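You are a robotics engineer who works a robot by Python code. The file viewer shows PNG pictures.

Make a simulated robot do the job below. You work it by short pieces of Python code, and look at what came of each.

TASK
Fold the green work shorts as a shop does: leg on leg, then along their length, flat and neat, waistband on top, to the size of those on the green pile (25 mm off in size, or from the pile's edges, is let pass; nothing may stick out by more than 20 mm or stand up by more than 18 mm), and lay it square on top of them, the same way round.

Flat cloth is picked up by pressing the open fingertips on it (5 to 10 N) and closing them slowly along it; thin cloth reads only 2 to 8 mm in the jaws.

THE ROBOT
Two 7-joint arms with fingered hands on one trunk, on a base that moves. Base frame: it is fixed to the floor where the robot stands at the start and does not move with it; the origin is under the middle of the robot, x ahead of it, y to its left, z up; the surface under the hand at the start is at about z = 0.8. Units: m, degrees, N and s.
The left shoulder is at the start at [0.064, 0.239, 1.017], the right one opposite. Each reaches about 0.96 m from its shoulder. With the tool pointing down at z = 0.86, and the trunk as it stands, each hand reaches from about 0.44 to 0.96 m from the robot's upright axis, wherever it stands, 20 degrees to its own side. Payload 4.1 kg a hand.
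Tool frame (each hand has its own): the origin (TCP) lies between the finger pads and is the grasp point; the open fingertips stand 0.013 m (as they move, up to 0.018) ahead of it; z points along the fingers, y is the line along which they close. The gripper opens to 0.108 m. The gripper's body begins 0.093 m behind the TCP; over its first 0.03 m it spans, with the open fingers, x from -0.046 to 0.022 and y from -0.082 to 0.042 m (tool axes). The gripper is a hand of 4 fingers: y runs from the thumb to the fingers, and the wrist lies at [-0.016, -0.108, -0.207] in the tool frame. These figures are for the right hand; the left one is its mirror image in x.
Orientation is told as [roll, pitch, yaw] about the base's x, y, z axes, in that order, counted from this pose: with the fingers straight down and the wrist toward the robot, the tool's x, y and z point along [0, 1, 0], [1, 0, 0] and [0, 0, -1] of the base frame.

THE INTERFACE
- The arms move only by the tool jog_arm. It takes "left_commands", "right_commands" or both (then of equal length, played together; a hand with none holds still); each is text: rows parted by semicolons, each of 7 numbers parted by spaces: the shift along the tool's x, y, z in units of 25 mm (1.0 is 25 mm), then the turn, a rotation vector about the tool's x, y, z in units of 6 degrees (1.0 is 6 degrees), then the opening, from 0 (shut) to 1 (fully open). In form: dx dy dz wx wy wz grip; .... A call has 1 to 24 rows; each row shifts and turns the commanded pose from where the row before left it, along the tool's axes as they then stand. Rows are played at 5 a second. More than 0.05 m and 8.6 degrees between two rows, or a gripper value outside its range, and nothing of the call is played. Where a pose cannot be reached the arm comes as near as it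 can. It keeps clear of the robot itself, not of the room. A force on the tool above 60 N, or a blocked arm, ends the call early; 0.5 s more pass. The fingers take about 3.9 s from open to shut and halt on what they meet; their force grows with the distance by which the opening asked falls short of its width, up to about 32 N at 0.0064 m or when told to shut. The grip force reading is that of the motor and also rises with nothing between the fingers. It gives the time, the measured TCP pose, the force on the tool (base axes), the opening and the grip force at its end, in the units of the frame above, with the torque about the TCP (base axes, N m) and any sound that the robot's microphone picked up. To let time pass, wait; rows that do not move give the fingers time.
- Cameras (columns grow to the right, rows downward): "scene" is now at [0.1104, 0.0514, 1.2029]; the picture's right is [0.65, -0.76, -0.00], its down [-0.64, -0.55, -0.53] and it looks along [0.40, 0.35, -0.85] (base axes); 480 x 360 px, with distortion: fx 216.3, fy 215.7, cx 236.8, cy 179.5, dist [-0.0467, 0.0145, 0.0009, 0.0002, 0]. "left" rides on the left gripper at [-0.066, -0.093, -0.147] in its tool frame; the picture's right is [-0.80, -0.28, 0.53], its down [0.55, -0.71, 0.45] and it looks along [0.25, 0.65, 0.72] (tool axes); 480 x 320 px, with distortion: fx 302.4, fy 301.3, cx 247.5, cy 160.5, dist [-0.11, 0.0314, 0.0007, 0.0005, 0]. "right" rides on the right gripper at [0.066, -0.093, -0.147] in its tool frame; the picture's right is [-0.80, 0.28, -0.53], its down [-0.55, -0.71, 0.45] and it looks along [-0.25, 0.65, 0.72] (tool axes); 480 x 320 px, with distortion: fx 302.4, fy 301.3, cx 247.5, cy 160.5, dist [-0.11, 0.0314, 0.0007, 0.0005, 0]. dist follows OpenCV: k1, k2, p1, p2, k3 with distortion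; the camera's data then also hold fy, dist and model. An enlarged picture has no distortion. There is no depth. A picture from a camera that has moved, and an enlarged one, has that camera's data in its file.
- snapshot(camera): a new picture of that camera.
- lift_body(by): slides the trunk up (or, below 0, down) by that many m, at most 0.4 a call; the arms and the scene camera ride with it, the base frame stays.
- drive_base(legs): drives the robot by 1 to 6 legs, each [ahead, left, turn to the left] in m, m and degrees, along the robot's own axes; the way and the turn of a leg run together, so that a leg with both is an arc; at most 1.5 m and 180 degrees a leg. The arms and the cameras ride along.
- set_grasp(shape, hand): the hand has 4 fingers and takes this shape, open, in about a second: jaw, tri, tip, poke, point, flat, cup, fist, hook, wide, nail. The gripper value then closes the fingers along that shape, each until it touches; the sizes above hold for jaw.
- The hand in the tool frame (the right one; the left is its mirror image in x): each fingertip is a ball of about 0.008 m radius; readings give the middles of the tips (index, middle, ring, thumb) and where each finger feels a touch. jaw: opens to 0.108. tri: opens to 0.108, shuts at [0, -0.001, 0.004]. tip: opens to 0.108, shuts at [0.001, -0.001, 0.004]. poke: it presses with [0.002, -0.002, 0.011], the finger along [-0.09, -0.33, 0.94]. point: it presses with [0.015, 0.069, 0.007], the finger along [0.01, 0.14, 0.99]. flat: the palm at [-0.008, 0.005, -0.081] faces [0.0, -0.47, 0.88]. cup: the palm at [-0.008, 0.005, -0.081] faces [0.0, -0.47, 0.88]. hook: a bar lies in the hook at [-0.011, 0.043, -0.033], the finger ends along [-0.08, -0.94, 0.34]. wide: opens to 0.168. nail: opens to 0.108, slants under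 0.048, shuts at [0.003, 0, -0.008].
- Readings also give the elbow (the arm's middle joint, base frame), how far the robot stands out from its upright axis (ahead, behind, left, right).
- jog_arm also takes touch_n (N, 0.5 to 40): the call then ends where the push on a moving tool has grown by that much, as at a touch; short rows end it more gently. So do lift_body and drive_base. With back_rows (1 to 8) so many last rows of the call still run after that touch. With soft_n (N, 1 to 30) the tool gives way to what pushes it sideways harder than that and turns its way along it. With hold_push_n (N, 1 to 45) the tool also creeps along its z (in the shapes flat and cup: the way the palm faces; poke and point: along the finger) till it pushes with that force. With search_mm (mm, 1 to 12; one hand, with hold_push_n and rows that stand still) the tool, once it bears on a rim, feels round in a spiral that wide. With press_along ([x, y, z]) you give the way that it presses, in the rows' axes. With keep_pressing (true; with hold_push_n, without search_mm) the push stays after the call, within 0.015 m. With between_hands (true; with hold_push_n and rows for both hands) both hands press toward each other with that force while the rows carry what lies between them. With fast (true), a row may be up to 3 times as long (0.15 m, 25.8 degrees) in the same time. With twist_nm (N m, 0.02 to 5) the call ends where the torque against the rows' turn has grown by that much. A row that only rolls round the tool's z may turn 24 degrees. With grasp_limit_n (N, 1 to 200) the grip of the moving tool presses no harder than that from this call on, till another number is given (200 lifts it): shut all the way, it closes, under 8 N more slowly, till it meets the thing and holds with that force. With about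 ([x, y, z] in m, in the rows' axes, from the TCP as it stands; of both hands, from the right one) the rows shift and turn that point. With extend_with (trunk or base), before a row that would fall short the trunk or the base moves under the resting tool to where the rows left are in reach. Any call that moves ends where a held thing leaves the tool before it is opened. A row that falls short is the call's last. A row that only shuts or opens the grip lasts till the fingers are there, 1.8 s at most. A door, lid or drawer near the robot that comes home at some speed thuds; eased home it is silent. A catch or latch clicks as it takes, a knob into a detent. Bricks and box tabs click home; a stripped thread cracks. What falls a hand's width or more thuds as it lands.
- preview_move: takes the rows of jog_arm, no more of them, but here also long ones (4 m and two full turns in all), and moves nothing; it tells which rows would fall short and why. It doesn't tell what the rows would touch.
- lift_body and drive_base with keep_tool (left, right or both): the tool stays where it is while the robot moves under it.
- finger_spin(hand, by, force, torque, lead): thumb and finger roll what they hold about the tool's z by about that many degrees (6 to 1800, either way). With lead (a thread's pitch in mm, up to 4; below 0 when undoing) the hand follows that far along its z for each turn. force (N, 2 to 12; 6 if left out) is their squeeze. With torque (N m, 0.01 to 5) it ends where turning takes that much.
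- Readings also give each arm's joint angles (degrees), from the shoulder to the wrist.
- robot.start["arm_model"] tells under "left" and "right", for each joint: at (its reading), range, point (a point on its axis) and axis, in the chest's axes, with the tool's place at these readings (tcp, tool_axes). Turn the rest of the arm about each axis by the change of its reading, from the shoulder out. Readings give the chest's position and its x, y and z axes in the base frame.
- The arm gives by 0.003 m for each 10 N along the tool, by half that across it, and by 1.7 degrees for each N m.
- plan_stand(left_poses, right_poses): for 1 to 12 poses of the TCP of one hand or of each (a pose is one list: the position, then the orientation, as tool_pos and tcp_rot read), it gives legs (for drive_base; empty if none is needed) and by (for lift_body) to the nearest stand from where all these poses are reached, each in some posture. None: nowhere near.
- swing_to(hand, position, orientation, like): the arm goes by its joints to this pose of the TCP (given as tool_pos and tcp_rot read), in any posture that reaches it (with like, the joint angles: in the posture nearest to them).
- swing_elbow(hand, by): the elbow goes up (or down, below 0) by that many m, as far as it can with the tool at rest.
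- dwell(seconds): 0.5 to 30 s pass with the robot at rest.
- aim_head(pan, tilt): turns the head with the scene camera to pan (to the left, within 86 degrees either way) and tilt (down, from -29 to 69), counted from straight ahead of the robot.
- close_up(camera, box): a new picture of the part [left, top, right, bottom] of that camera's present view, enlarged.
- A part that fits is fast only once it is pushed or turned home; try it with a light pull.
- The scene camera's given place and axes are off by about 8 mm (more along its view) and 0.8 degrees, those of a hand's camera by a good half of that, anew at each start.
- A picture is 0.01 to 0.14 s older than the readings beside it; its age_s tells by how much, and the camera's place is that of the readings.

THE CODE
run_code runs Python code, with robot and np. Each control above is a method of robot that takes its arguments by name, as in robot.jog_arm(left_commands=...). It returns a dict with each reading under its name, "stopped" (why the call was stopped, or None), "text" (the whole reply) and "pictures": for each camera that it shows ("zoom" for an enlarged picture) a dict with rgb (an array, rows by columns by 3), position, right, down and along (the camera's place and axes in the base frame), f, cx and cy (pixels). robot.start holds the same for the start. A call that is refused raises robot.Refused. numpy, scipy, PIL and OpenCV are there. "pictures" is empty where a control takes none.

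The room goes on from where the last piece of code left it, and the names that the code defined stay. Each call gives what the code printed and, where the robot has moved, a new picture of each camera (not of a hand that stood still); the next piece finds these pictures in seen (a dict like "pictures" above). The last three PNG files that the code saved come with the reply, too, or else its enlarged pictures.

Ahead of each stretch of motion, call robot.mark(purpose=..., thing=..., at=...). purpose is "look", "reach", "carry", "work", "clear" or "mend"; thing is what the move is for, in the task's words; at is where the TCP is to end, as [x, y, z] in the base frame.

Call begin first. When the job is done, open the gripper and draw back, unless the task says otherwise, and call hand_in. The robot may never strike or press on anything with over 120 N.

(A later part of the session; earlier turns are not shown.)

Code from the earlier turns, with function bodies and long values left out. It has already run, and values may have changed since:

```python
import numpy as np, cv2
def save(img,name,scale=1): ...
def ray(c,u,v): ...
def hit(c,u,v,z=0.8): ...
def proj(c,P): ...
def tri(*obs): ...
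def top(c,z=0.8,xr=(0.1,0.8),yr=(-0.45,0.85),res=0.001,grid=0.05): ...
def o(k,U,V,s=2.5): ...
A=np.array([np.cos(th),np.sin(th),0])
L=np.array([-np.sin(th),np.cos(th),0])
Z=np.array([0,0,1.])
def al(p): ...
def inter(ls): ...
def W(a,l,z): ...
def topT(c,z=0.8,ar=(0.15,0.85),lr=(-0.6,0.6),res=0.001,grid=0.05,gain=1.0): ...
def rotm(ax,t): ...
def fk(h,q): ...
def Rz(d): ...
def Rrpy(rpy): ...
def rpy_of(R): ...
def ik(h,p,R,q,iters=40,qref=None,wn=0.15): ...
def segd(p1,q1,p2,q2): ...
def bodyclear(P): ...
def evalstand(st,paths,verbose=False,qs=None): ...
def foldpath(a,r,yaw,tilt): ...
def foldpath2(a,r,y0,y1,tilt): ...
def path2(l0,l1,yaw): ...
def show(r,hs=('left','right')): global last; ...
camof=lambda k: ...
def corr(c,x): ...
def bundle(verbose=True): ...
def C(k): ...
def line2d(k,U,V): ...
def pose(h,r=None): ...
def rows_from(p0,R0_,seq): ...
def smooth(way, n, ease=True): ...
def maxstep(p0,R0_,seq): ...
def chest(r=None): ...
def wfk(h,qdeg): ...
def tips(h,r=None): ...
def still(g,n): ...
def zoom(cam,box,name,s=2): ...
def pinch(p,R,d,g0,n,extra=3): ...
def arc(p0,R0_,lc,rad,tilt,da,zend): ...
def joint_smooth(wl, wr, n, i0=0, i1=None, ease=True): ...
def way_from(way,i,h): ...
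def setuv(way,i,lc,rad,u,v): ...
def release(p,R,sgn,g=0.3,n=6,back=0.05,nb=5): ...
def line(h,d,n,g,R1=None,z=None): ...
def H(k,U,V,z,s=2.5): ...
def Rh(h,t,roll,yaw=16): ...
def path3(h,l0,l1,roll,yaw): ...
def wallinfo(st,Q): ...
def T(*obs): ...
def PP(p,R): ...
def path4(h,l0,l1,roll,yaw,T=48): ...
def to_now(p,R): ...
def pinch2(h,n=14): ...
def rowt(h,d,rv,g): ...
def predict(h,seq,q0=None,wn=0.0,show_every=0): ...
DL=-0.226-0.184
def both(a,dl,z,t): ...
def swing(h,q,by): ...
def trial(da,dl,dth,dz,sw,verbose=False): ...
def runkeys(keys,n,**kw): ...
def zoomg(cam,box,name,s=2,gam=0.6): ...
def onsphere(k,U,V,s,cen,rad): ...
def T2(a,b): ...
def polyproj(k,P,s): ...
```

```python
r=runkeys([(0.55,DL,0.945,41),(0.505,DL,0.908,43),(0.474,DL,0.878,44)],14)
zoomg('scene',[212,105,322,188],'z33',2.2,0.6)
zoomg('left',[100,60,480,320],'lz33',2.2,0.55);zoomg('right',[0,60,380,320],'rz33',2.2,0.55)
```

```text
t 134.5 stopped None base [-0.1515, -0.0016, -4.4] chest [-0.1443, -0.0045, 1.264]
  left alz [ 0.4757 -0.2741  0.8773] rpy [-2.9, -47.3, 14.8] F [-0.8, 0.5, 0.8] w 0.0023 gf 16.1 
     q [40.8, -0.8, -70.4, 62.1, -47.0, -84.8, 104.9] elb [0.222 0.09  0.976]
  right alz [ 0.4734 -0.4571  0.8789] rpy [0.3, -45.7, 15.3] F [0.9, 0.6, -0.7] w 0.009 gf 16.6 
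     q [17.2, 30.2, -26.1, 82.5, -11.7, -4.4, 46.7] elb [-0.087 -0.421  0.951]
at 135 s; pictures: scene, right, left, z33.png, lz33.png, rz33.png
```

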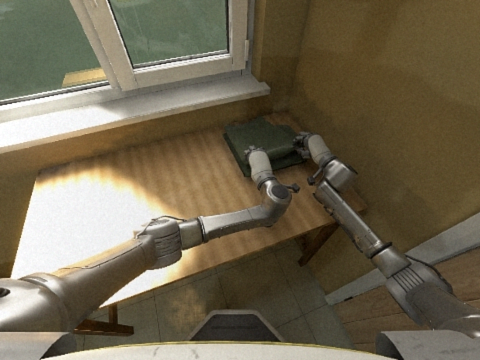

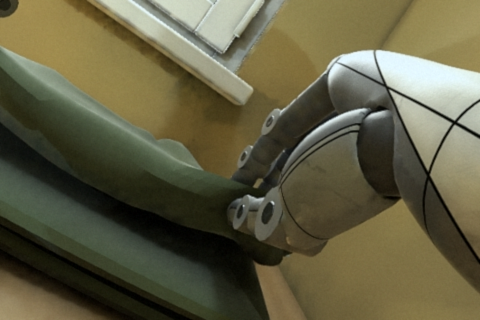

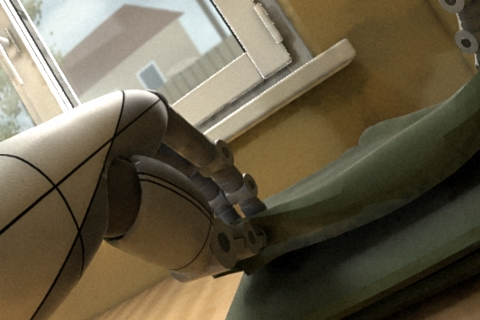

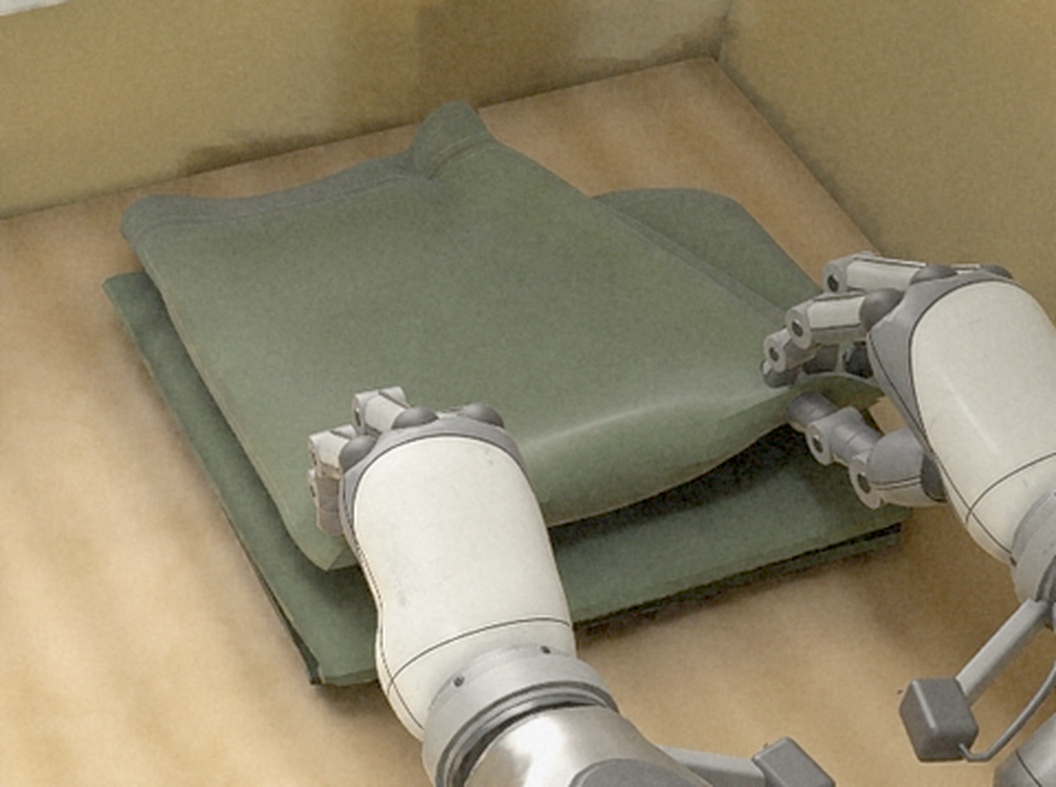

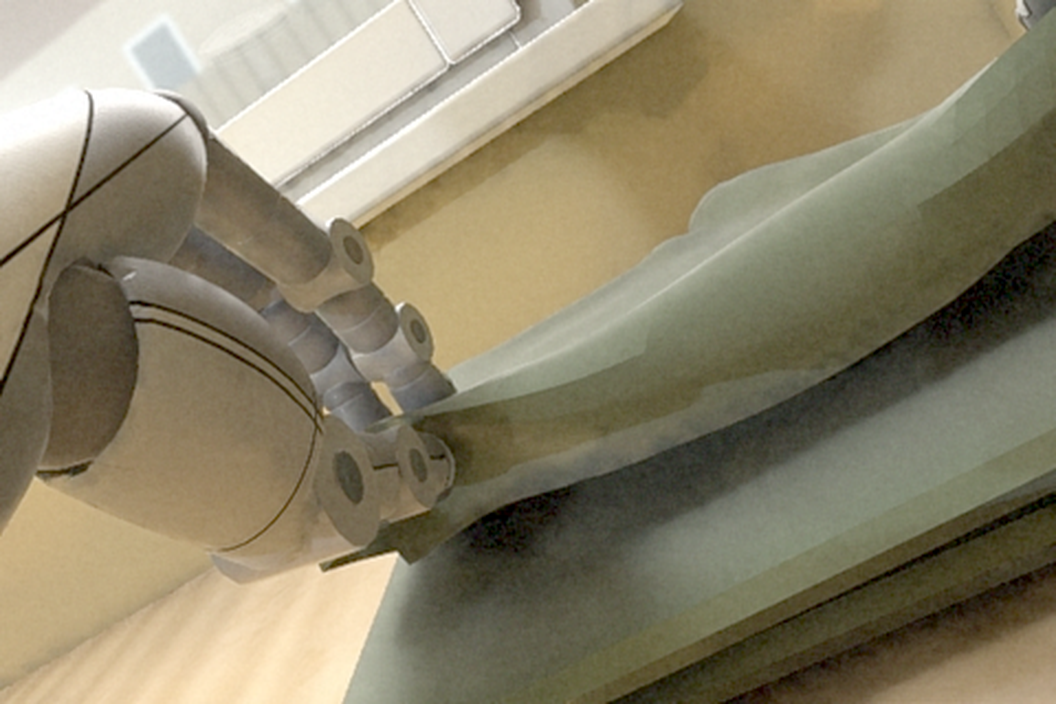

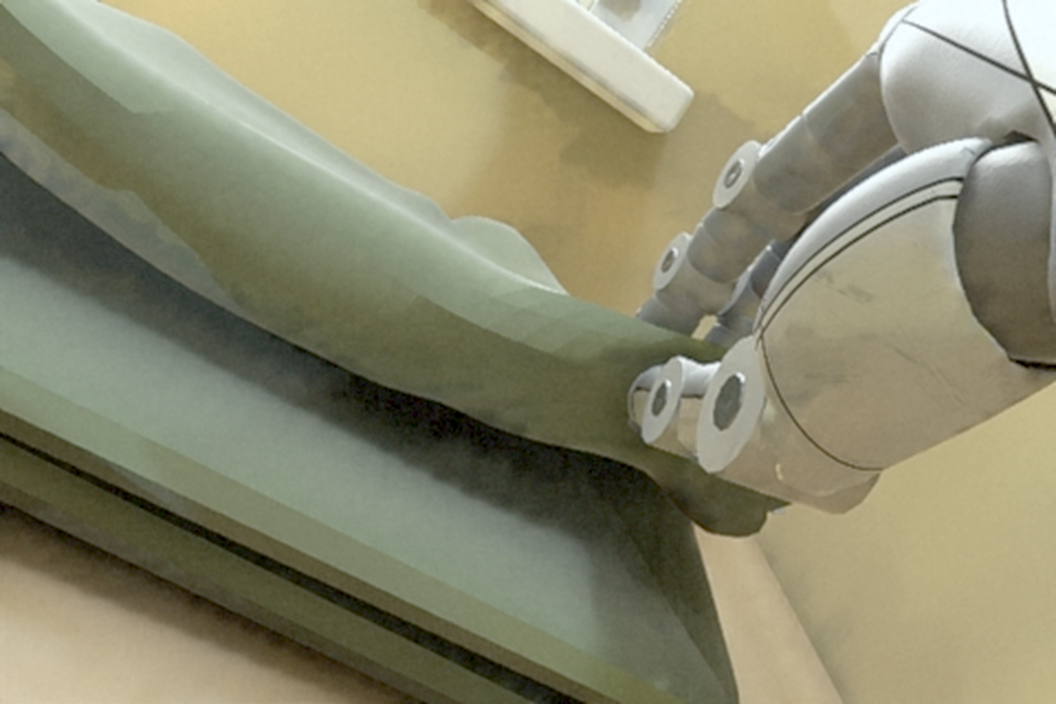

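```python
r=runkeys([(0.462,DL,0.862,44.5),(0.455,DL,0.851,45)],6)
zoomg('scene',[212,105,322,188],'z34',2.2,0.7)
save(topT(C('z34'),z=0.84,gain=1.5,ar=(0.38,0.78),lr=(-0.6,-0.15),res=0.0005,grid=0.05),'t34.png')
zoomg('scene',[255,112,305,150],'z34b',2.2,0.7)
```

```text
t 136.2 stopped None base [-0.1515, -0.0016, -4.4] chest [-0.1448, -0.0043, 1.2646]
  left alz [ 0.4555 -0.2728  0.8519] rpy [-2.2, -47.9, 14.6] F [2.2, 0.0, 3.2] w 0.0023 gf 15.6 
     q [41.0, -1.4, -76.5, 59.4, -44.7, -87.9, 109.6] elb [0.217 0.086 0.975]
  right alz [ 0.4552 -0.4573  0.8512] rpy [0.6, -46.9, 15.2] F [1.7, -0.5, 1.1] w 0.009 gf 16.0 
     q [13.8, 27.2, -23.0, 80.2, -13.0, 0.9, 43.8] elb [-0.102 -0.402  0.936]
at 136 s; pictures: scene, right, left, z34.png, t34.png, z34b.png
```

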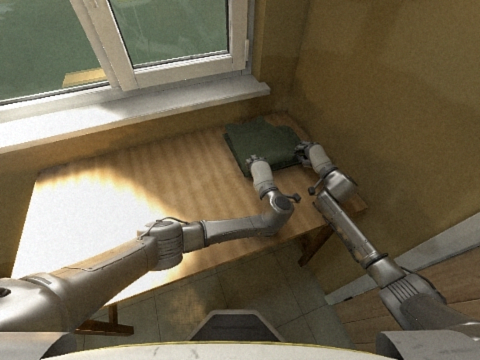

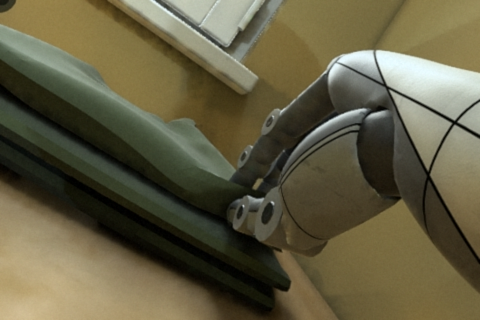

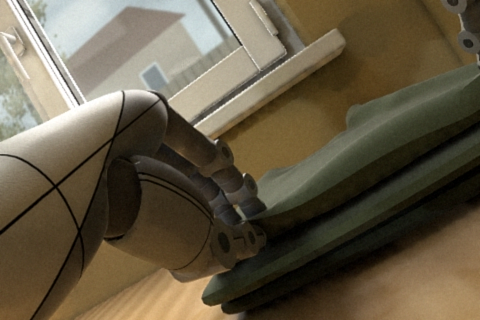

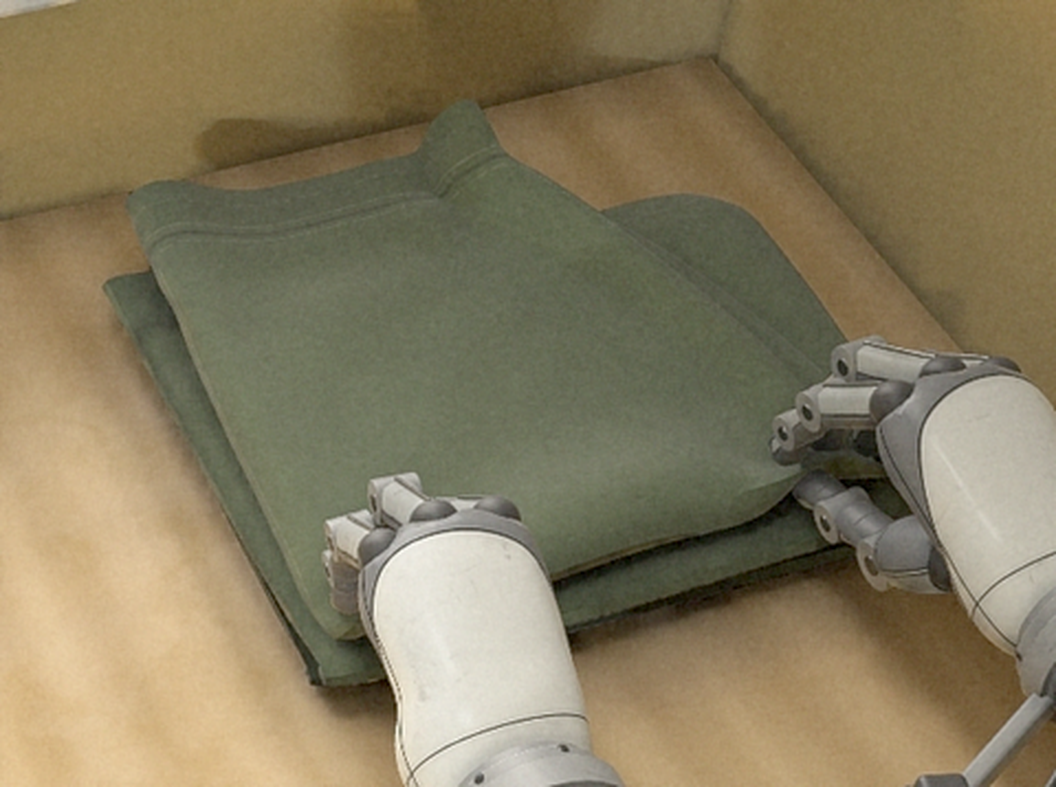

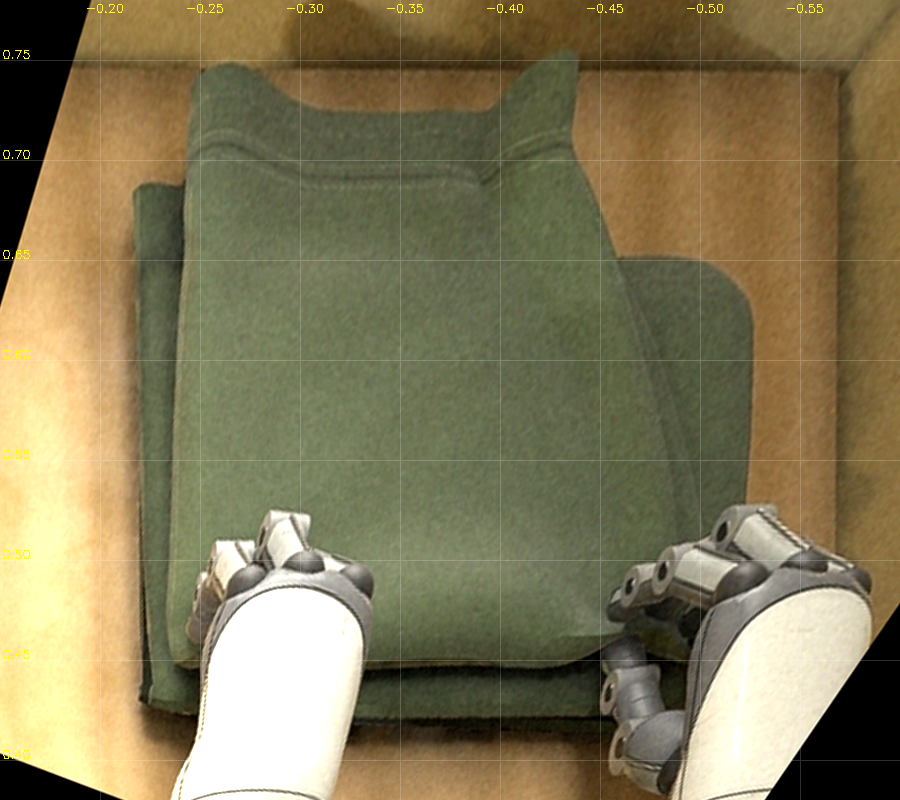

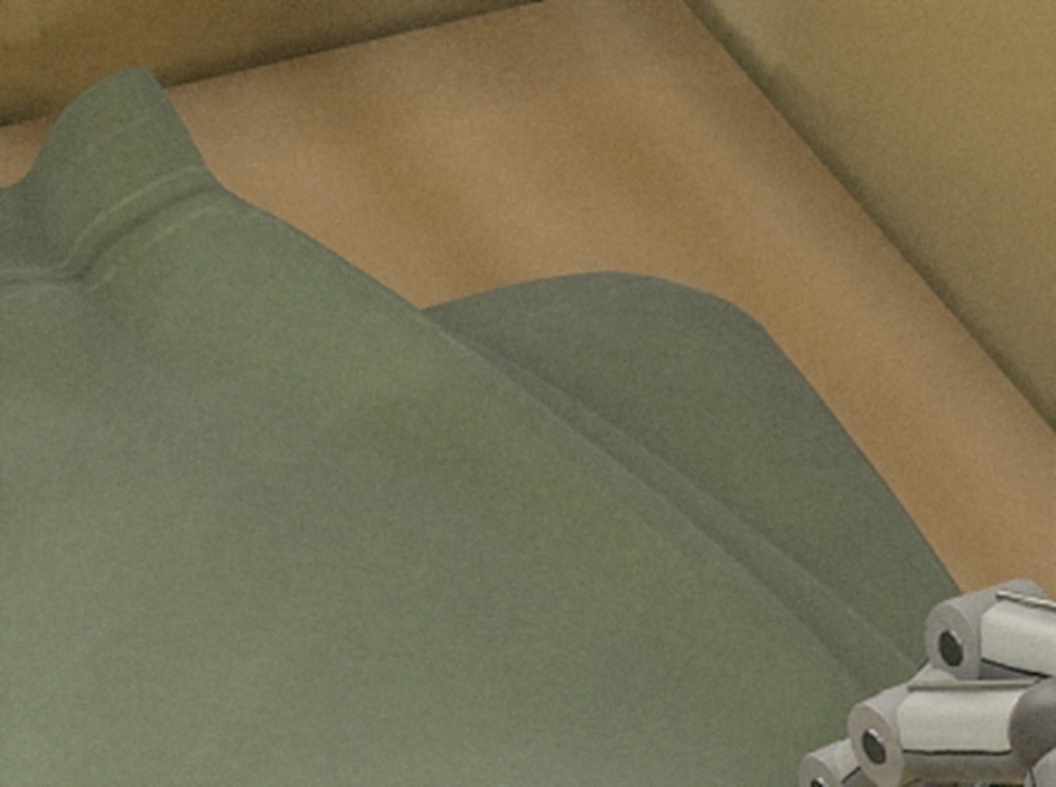

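```python
zoomg('left',[190,50,480,320],'lz34',2.2,0.55);zoomg('right',[0,10,320,320],'rz34',2.2,0.55)
```

```text
at 136 s; pictures: lz34.png, rz34.png
```

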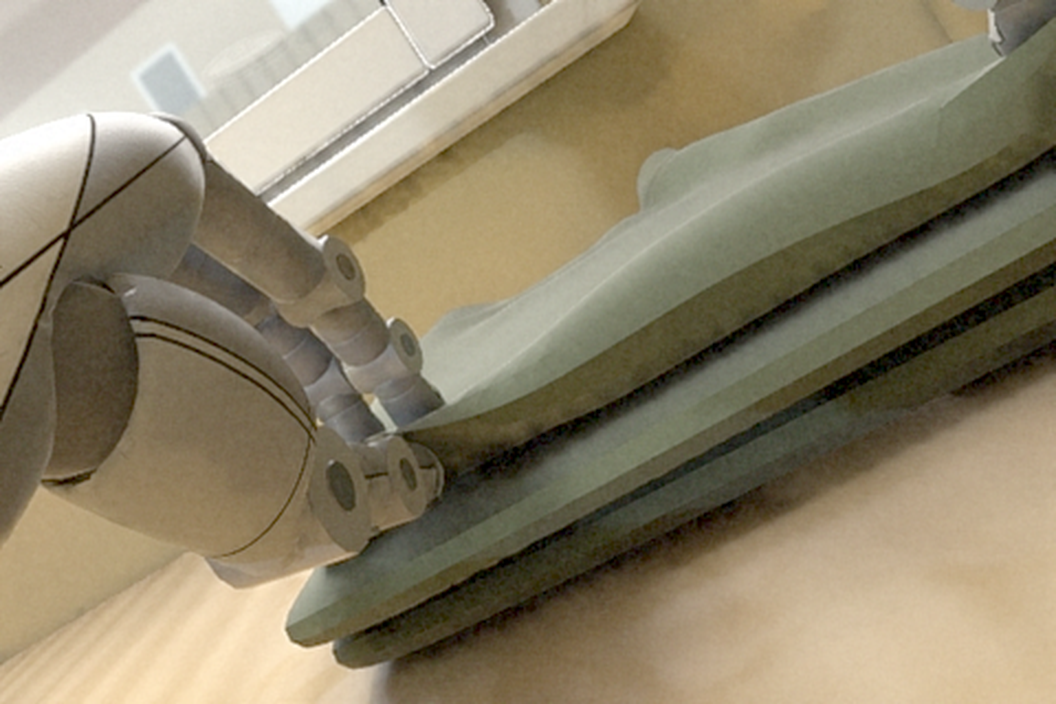

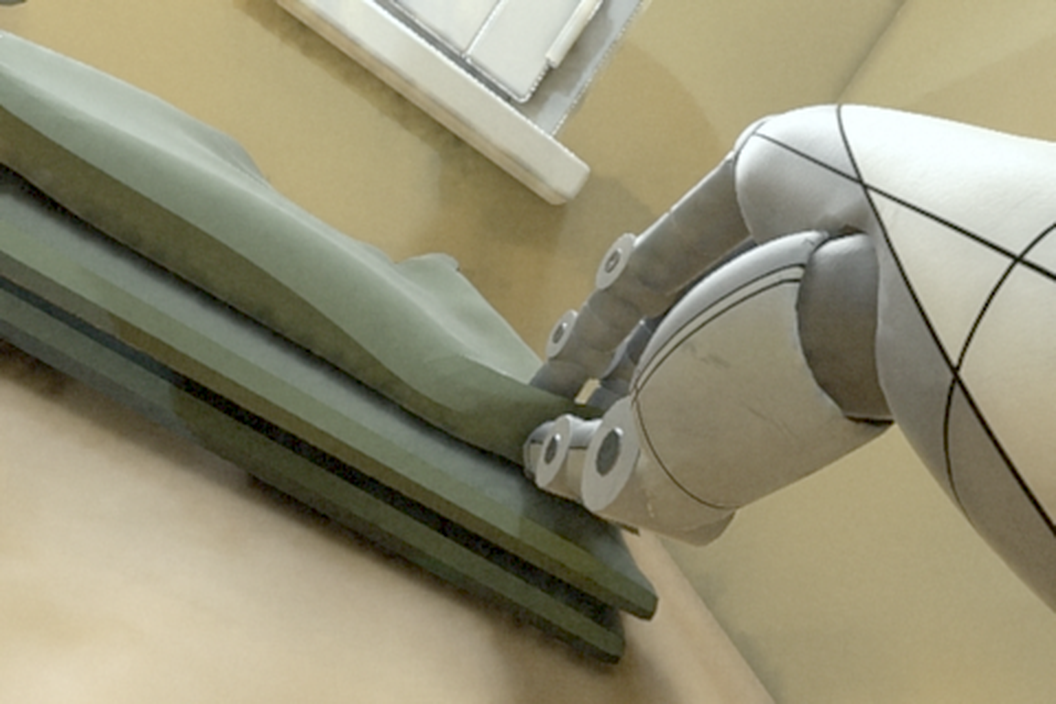

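```python
print('waist corner',T(('rz34',452,257,2.2),('z34',475,101,2.2)),T(('lz34',672,150,2.2),('z34',475,101,2.2)))
print('centre loop',T(('lz34',465,306,2.2),('z34',160,181,2.2)),T(('rz34',235,140,2.2),('z34',160,181,2.2)))
print('pile NL',T(('lz34',290,625,2.2),('z34',316,680,2.2)),'pile NR',T(('rz34',657,600,2.2),('zp3',1061,598)))
def edge_al(obs): 
    ls=[]
    for k,U,V in obs:
        c,u,v=o(k,U,V,2.2);o_,d=ray(C(k),u,v);ls.append((np.array([o_@A,o_[2]]),np.array([d@A,d[2]])))
    return inter(ls)
print('my fold nose',edge_al([('lz34',700,300),('z34',640,552)]),edge_al([('rz34',200,235),('z34',640,552)]))
print('pile nose',edge_al([('lz34',700,425),('z34',660,608)]),edge_al([('rz34',200,345),('z34',660,608)]))
print('top near fold',edge_al([('lz34',690,225),('z34',630,505)]))
print('valley',edge_al([('lz34',590,247),('z34',300,186)]),edge_al([('rz34',320,218),('z34',300,186)]))
```

```text
waist corner (array([ 0.7089, -0.4128,  0.8732]), array([0.0033, 0.0033])) (array([ 0.7212, -0.4226,  0.865 ]), array([0.0003, 0.0003]))
centre loop (array([ 0.7396, -0.2681,  0.8494]), array([0.004, 0.004])) (array([ 0.7274, -0.2608,  0.8565]), array([0.0003, 0.0003]))
pile NL (array([ 0.4432, -0.2282,  0.8275]), array([0.0024, 0.0024])) pile NR (array([ 0.4341, -0.4971,  0.8308]), array([0.0002, 0.0002]))
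my fold nose [0.4413 0.8477] [0.4394 0.8501]
pile nose [0.423  0.8312] [0.4202 0.8351]
top near fold [0.4564 0.8603]
valley [0.7161 0.8434] [0.7139 0.8453]
at 136 s; pictures: none, as the robot has not moved
```

```python
r=runkeys([(0.441,DL+0.005,0.851,45)],6)
zoomg('scene',[212,105,322,188],'z35',2.2,0.7)
save(topT(C('z35'),z=0.845,gain=1.5,ar=(0.38,0.78),lr=(-0.6,-0.15),res=0.0005,grid=0.05),'t35.png')
```

```text
t 138.9 stopped None base [-0.1515, -0.0016, -4.4] chest [-0.1449, -0.0044, 1.2646]
  left alz [ 0.4426 -0.2677  0.8509] rpy [-2.2, -47.9, 14.6] F [2.7, 1.0, 1.8] w 0.0023 gf 15.7 
     q [39.6, -1.0, -76.8, 61.8, -45.8, -89.4, 108.8] elb [0.213 0.093 0.97 ]
  right alz [ 0.4406 -0.4529  0.8503] rpy [1.3, -46.9, 14.3] F [1.6, 0.8, 0.2] w 0.009 gf 15.8 
     q [11.4, 27.2, -22.4, 83.1, -13.5, -0.1, 43.9] elb [-0.116 -0.397  0.932]
at 139 s; pictures: scene, right, left, z35.png, t35.png
```

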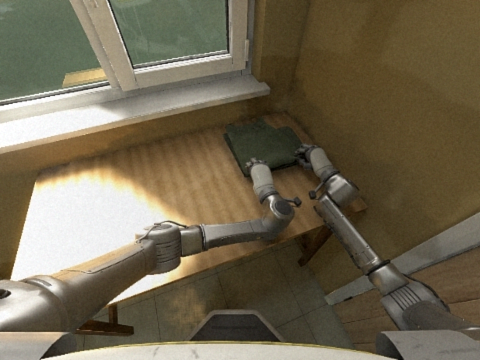

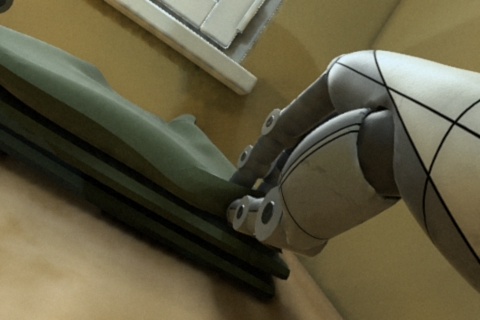

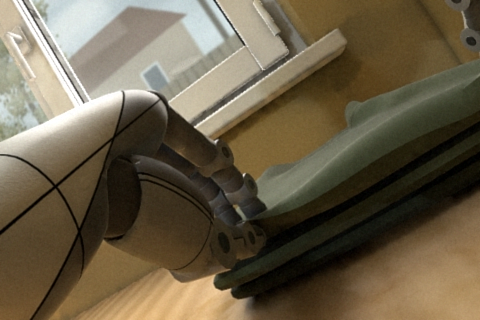

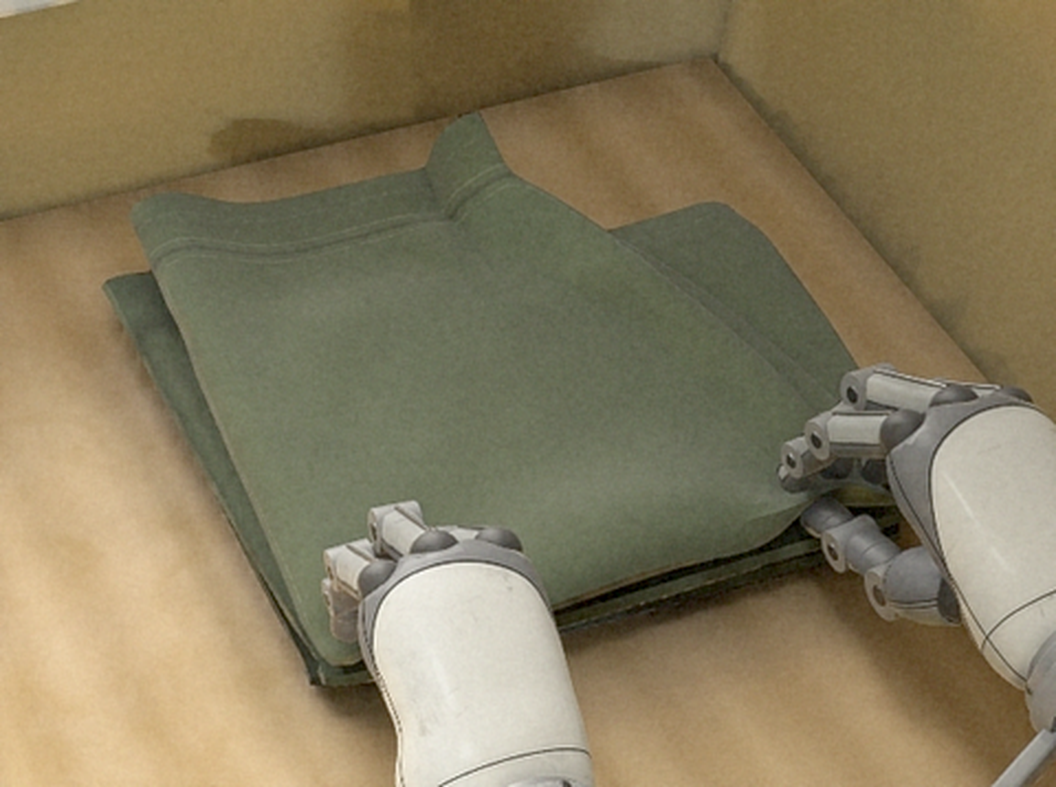

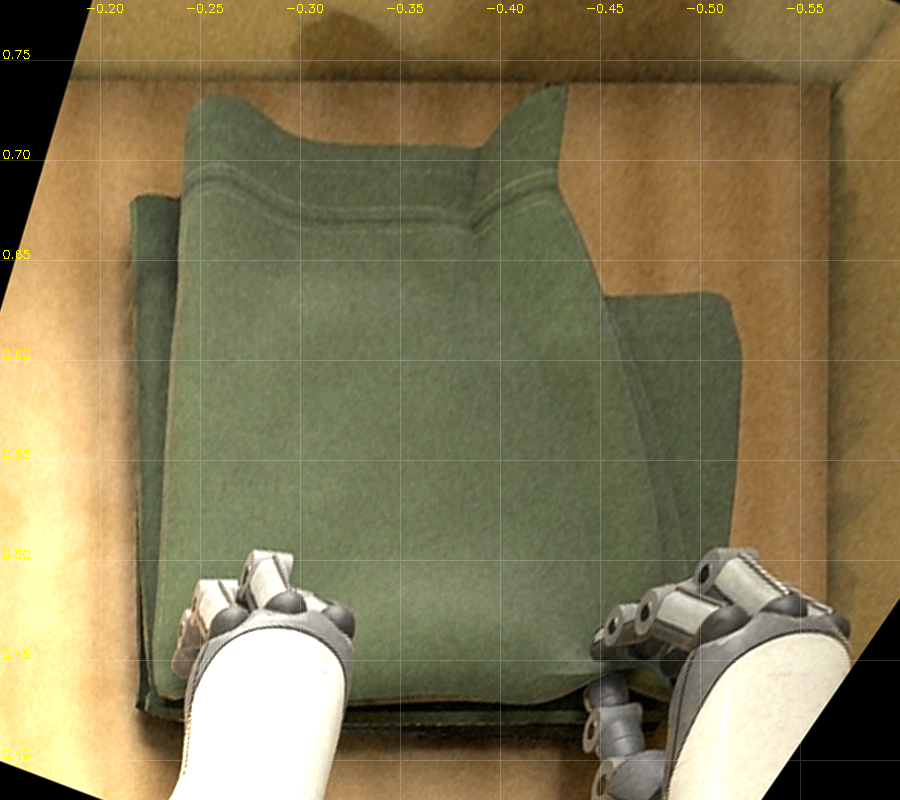

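```python
def rel2(h):
    p,R=pose(h);y=R[:,1];g=0.22;out=[]
    for i in range(1,6): out.append((p+y*0.054*g*i/5*0.8-A*0.0008*i,R,g*i/5))
    p1=out[-1][0]
    out+=smooth([(p1,R,g),(p1-A*0.028+Z*0.004,R,g),(p1-A*0.04+Z*0.03,R,g),(p1-A*0.03+Z*0.075,rotm(L,np.radians(12))@R,g)],11)
    return rows_from(p,R,out)
a_,b_=rel2('left'),rel2('right')
pv=robot.preview_move(left_commands=a_,right_commands=b_)['text'];print(pv)
if pv.startswith('every row'):
    robot.mark(purpose='clear',thing='the folded shorts on the pile',at=list(pose('right')[0]-A*0.03+Z*0.08))
    r=robot.jog_arm(left_commands=a_,right_commands=b_);show(r)
    zoomg('scene',[212,105,322,188],'z36',2.2,0.7)
    zoomg('left',[120,60,480,320],'lz36',2.2,0.55);zoomg('right',[0,60,360,320],'rz36',2.2,0.55)
```

```text
every row is in reach
left fingertips at the last pose, as now bent (base frame): [[0.484, -0.15, 0.935], [0.481, -0.132, 0.934], [0.469, -0.116, 0.934], [0.468, -0.145, 0.925]]
right fingertips at the last pose, as now bent (base frame): [[0.532, -0.309, 0.937], [0.537, -0.327, 0.937], [0.536, -0.345, 0.936], [0.517, -0.32, 0.928]]
t 142.6 stopped None base [-0.1515, -0.0016, -4.4] chest [-0.1448, -0.0049, 1.2653]
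  left alz [ 0.414  -0.2676  0.9326] rpy [-2.6, -36.5, 14.6] F [-0.4, 0.1, -0.9] w 0.0222 gf 0.2 
     q [40.1, -0.3, -67.9, 82.6, -37.5, -96.9, 90.1] elb [0.221 0.095 0.975]
  right alz [ 0.4133 -0.4528  0.9321] rpy [0.8, -34.7, 14.5] F [-0.5, 0.2, -2.1] w 0.0234 gf 0.1 
     q [19.0, 51.0, -38.7, 104.1, -2.9, -24.6, 58.8] elb [-0.13  -0.517  1.035]
at 143 s; pictures: scene, right, left, z36.png, lz36.png, rz36.png
```

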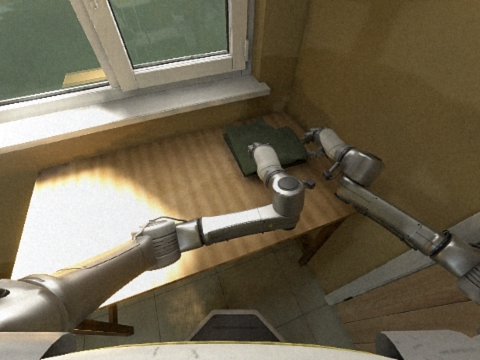

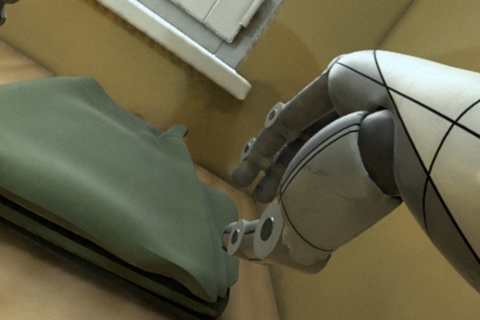

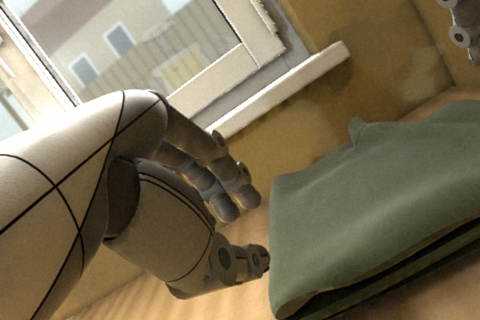

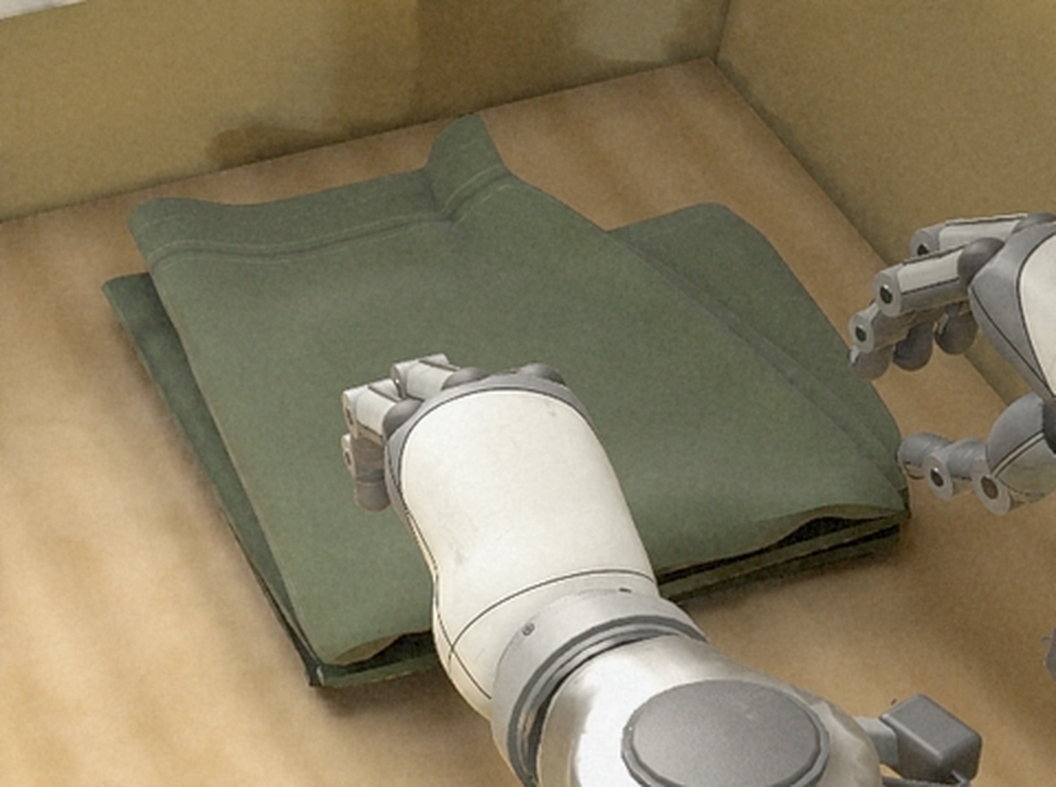

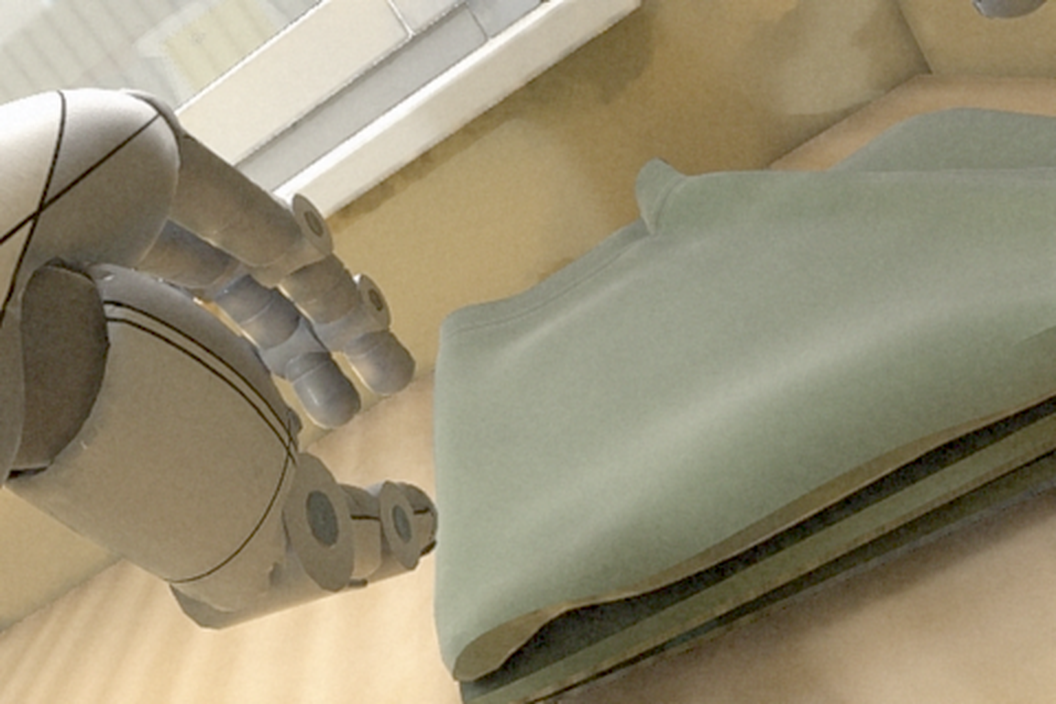

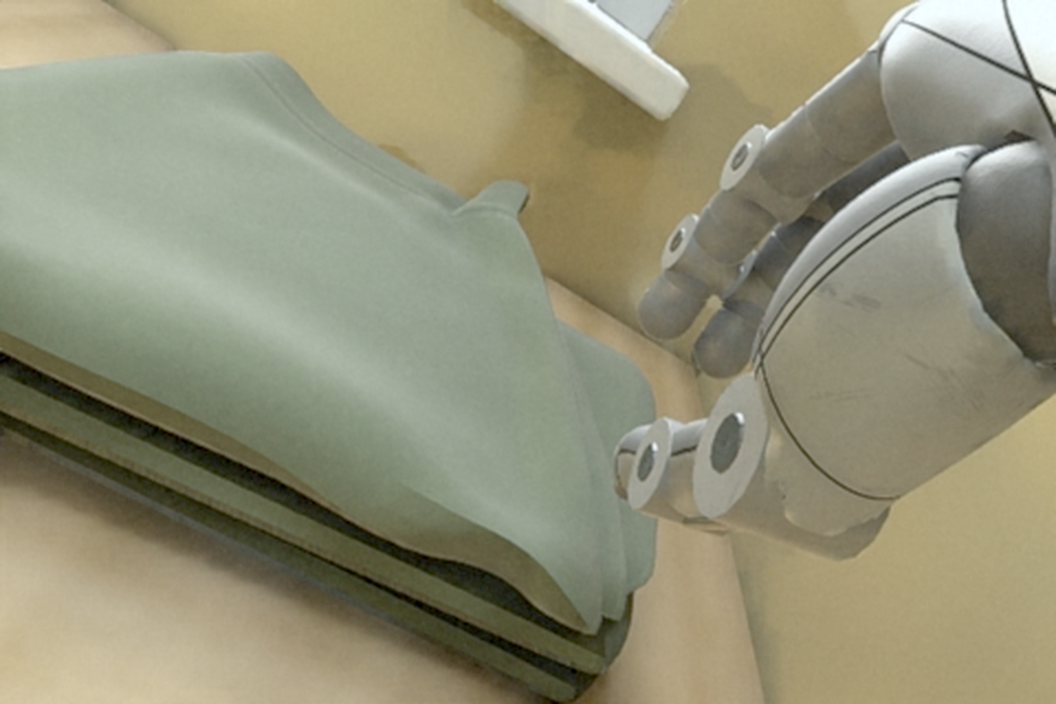

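```python
print('waist corner',T(('rz36',526,186,2.2),('z36',479,114,2.2)),T(('lz36',660,159,2.2),('z36',479,114,2.2)))
print('valley line',T(('rz36',455,213,2.2),('z36',452,217,2.2),('lz36',652,232,2.2)))
print('fold right top',T(('rz36',596,632,2.2),('z36',905,512,2.2)),'fold left',T(('lz36',458,680,2.2),('z36',322,662,2.2)))
print('pinch dent R',T(('rz36',505,540,2.2),('z36',835,505,2.2)))
pr,Rr=pose('right');pl,Rl=pose('left')
RP=Rh('right',1,0,14)
wl=[(pl,Rl,.22),(W(0.42,-0.15,0.97),Rh('left',28,3,10),.4),(W(0.45,0.05,1.02),Rh('left',15,3,0),.8),(W(0.47,0.2,1.04),Rh('left',10,3,-5),1.0)]
wr=[(pr,Rr,.22),(W(0.425,-0.40,0.93),Rh('right',25,0,14),.15),(W(0.448,-0.29,0.905),Rh('right',6,0,14),.1),(W(0.452,-0.262,0.872),RP,.1)]
sl,sr=joint_smooth(wl,wr,18);print(maxstep(pl,Rl,sl),maxstep(pr,Rr,sr))
o1=predict('right',sr,show_every=4)
stroke=smooth([(W(0.452,-0.262,0.856),RP,.1),(W(0.452,-0.49,0.856),RP,.1)],12)
o2=predict('right',stroke,np.degrees(o1[-1][0]),show_every=4)
qs=swing('right',o1[-1][0],-0.07);o2=predict('right',stroke,np.degrees(qs),show_every=4)
print(robot.preview_move(left_commands=rows_from(pl,Rl,sl),right_commands=rows_from(pr,Rr,sr))['text'])
```

```text
waist corner (array([ 0.6909, -0.4083,  0.8806]), array([0.0016, 0.0016])) (array([ 0.7008, -0.414 ,  0.8732]), array([0.0009, 0.0009]))
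valley line (array([ 0.6577, -0.3824,  0.8533]), array([0.0006, 0.0005, 0.001 ]))
fold right top (array([ 0.4168, -0.4792,  0.8558]), array([0.0007, 0.0007])) fold left (array([ 0.4449, -0.2309,  0.8341]), array([0.0009, 0.0009]))
pinch dent R (array([ 0.4204, -0.4439,  0.8679]), array([0.0008, 0.0008]))
(np.float64(0.034609181492890495), np.float64(2.64368281680749)) (np.float64(0.0219502988331367), np.float64(3.1457431748860905))
right [ 0.421 -0.419  0.931] [ 26.  52. -46. 107.   3. -35.  59.] 0.000 elb [-0.1  -0.53  1.05] fore [ 0.2  -0.4   1.01] cap [ 0.25 -0.46  1.1 ]
right [ 0.435 -0.352  0.923] [ 36.  48. -55. 110.  13. -52.  58.] 0.000 elb [-0.03 -0.52  1.06] fore [ 0.24 -0.33  1.04] cap [ 0.3  -0.39  1.13]
right [ 0.448 -0.287  0.903] [ 45.  40. -60. 107.  24. -65.  57.] 0.000 elb [ 0.04 -0.49  1.07] fore [ 0.28 -0.26  1.06] cap [ 0.35 -0.33  1.13]
right [ 0.452 -0.265  0.881] [ 46.  36. -62. 103.  25. -67.  57.] 0.000 elb [ 0.06 -0.47  1.06] fore [ 0.29 -0.24  1.05] cap [ 0.37 -0.31  1.11]
right [ 0.452 -0.262  0.872] [ 46.  35. -63. 102.  26. -67.  57.] 0.000 elb [ 0.06 -0.47  1.06] fore [ 0.3  -0.24  1.04] cap [ 0.37 -0.31  1.11]
right [ 0.452 -0.328  0.856] [ 45.  41. -62.  98.  29. -59.  52.] 0.000 elb [ 0.03 -0.49  1.07] fore [ 0.3  -0.3   1.03] cap [ 0.37 -0.38  1.09]
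right [ 0.452 -0.424  0.856] [ 45.  48. -60.  93.  39. -50.  43.] 0.000 elb [ 0.01 -0.52  1.1 ] fore [ 0.31 -0.39  1.03] cap [ 0.37 -0.48  1.08]
right [ 0.452 -0.49   0.856] [ 47.  51. -60.  87.  47. -44.  34.] 0.000 elb [ 0.   -0.54  1.12] fore [ 0.31 -0.45  1.04] cap [ 0.36 -0.55  1.08]
right [ 0.452 -0.328  0.856] [ 34.  29. -42.  97.  24. -69.  35.] 0.000 elb [ 0.02 -0.43  1.  ] fore [ 0.31 -0.29  1.04] cap [ 0.36 -0.39  1.08]
right [ 0.452 -0.424  0.856] [ 35.  36. -38.  92.  34. -62.  26.] 0.000 elb [ 0.   -0.47  1.02] fore [ 0.32 -0.38  1.04] cap [ 0.36 -0.49  1.08]
right [ 0.452 -0.49   0.856] [ 37.  40. -37.  85.  42. -57.  19.] 0.000 elb [-0.   -0.49  1.04] fore [ 0.33 -0.44  1.05] cap [ 0.35 -0.55  1.07]
every row is in reach
left fingertips at the last pose, as now bent (base frame): [[0.415, 0.311, 1.038], [0.418, 0.33, 1.038], [0.419, 0.347, 1.042], [0.378, 0.324, 1.032]]
right fingertips at the last pose, as now bent (base frame): [[0.523, -0.114, 0.868], [0.527, -0.132, 0.868], [0.533, -0.148, 0.871], [0.487, -0.133, 0.869]]
at 143 s; pictures: scene
```

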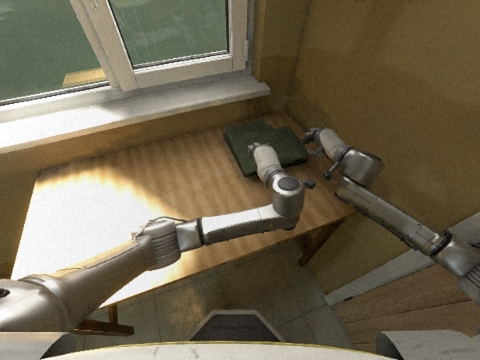

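```python
robot.mark(purpose='reach',thing='the fold of the shorts on the pile, to smooth it flat',at=list(W(0.452,-0.262,0.856)))
r=robot.swing_elbow(hand='right',by=-0.085);show(r,['right'])
pr,Rr=pose('right');pl,Rl=pose('left')
RP=Rh('right',1,0,6)
wl=[(pl,Rl,.22),(W(0.42,-0.15,0.97),Rh('left',28,3,10),.4),(W(0.45,0.05,1.02),Rh('left',15,3,0),.8),(W(0.47,0.2,1.04),Rh('left',10,3,-5),1.0)]
wr=[(pr,Rr,.22),(W(0.425,-0.40,0.93),Rh('right',25,0,12),.15),(W(0.448,-0.29,0.905),Rh('right',6,0,8),.1),(W(0.452,-0.258,0.872),RP,.1)]
sl,sr=joint_smooth(wl,wr,18)
o1=predict('right',sr,show_every=4)
stroke=smooth([(W(0.452,-0.258,0.856),RP,.1),(W(0.448,-0.475,0.856),RP,.1)],12)
o2=predict('right',stroke,np.degrees(o1[-1][0]),show_every=4)
pv=robot.preview_move(left_commands=rows_from(pl,Rl,sl),right_commands=rows_from(pr,Rr,sr))['text'];print(pv)
if pv.startswith('every row') and min(x[2][3]@L for x in o1+o2)>-0.51:
    r=robot.jog_arm(left_commands=rows_from(pl,Rl,sl),right_commands=rows_from(pr,Rr,sr));show(r)
    zoomg('scene',[212,105,322,188],'z37',2.2,0.7)
    r=robot.jog_arm(right_commands=still(.1,10),hold_push_n=4);show(r,['right']);print([al(t).round(4) for t in tips('right')])
    zoomg('right',[100,60,400,320],'rz37',2.0,0.6)
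```

```text
t 144.0 stopped None base [-0.1515, -0.0016, -4.4] chest [-0.145, -0.0046, 1.2642]
  right alz [ 0.4135 -0.4528  0.9324] rpy [0.8, -34.9, 14.4] F [0.8, -0.4, -1.7] w 0.0234 gf 0.0 
     q [12.3, 32.1, -16.8, 108.7, 21.5, -37.0, 15.3] elb [-0.122 -0.428  0.95 ]
right [ 0.421 -0.419  0.931] [ 16.  28. -19. 110.  17. -49.  19.] 0.000 elb [-0.09 -0.42  0.94] fore [ 0.22 -0.37  1.04] cap [ 0.23 -0.48  1.08]
right [ 0.435 -0.353  0.923] [ 22.  22. -25. 110.  11. -67.  25.] 0.000 elb [-0.04 -0.39  0.94] fore [ 0.26 -0.3   1.07] cap [ 0.28 -0.41  1.11]
right [ 0.449 -0.287  0.903] [ 29.  14. -30. 103.   8. -81.  31.] 0.000 elb [ 0.02 -0.35  0.95] fore [ 0.3  -0.23  1.08] cap [ 0.33 -0.34  1.12]
right [ 0.452 -0.262  0.881] [ 30.  11. -33.  99.   6. -82.  33.] 0.000 elb [ 0.03 -0.33  0.95] fore [ 0.32 -0.2   1.06] cap [ 0.35 -0.31  1.1 ]
right [ 0.452 -0.258  0.872] [ 30.  11. -33.  98.   6. -82.  33.] 0.000 elb [ 0.03 -0.32  0.95] fore [ 0.32 -0.2   1.06] cap [ 0.35 -0.3   1.1 ]
right [ 0.451 -0.321  0.856] [ 29.  16. -29.  96.  11. -77.  29.] 0.000 elb [ 0.02 -0.36  0.95] fore [ 0.32 -0.26  1.04] cap [ 0.35 -0.37  1.08]
right [ 0.449 -0.412  0.856] [ 30.  23. -24.  92.  20. -73.  23.] 0.000 elb [ 0.01 -0.4   0.97] fore [ 0.33 -0.35  1.05] cap [ 0.34 -0.46  1.07]
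right [ 0.448 -0.475  0.856] [ 31.  27. -21.  87.  26. -69.  17.] 0.000 elb [ 0.01 -0.43  0.99] fore [ 0.33 -0.41  1.05] cap [ 0.34 -0.53  1.07]
every row is in reach
left fingertips at the last pose, as now bent (base frame): [[0.415, 0.312, 1.038], [0.417, 0.33, 1.038], [0.418, 0.347, 1.042], [0.377, 0.325, 1.032]]
right fingertips at the last pose, as now bent (base frame): [[0.523, -0.112, 0.868], [0.525, -0.131, 0.868], [0.527, -0.148, 0.871], [0.485, -0.126, 0.868]]
t 148.8 stopped None base [-0.1515, -0.0016, -4.4] chest [-0.145, -0.0009, 1.2648]
  left alz [0.4697 0.2006 1.0382] rpy [0.7, -10.3, -5.1] F [0.8, 0.5, 0.7] w 0.1053 gf 0.0 
     q [5.4, 58.9, -7.1, 142.4, 32.6, -82.1, 46.9] elb [0.175 0.522 1.068]
  right alz [ 0.451  -0.2574  0.8718] rpy [0.2, -0.9, 6.5] F [0.0, 0.4, -1.2] w 0.0113 gf 0.2 
     q [29.7, 12.4, -33.8, 99.0, 7.5, -82.0, 34.2] elb [ 0.03 -0.33  0.95]
t 151.3 stopped None base [-0.1515, -0.0016, -4.4] chest [-0.1455, -0.0007, 1.2648]
  right alz [ 0.451  -0.2575  0.8544] rpy [0.2, -0.9, 6.4] F [-0.1, -0.3, 2.3] w 0.0137 gf 3.1 
     q [28.7, 12.2, -34.4, 97.2, 6.7, -79.4, 34.3] elb [ 0.025 -0.327  0.946]
[array([ 0.4659, -0.2521,  0.8503]), array([ 0.4628, -0.2698,  0.851 ]), array([ 0.4601, -0.2863,  0.8526]), array([ 0.4372, -0.2555,  0.8516])]
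at 151 s; pictures: scene, right, left, z37.png, rz37.png
```

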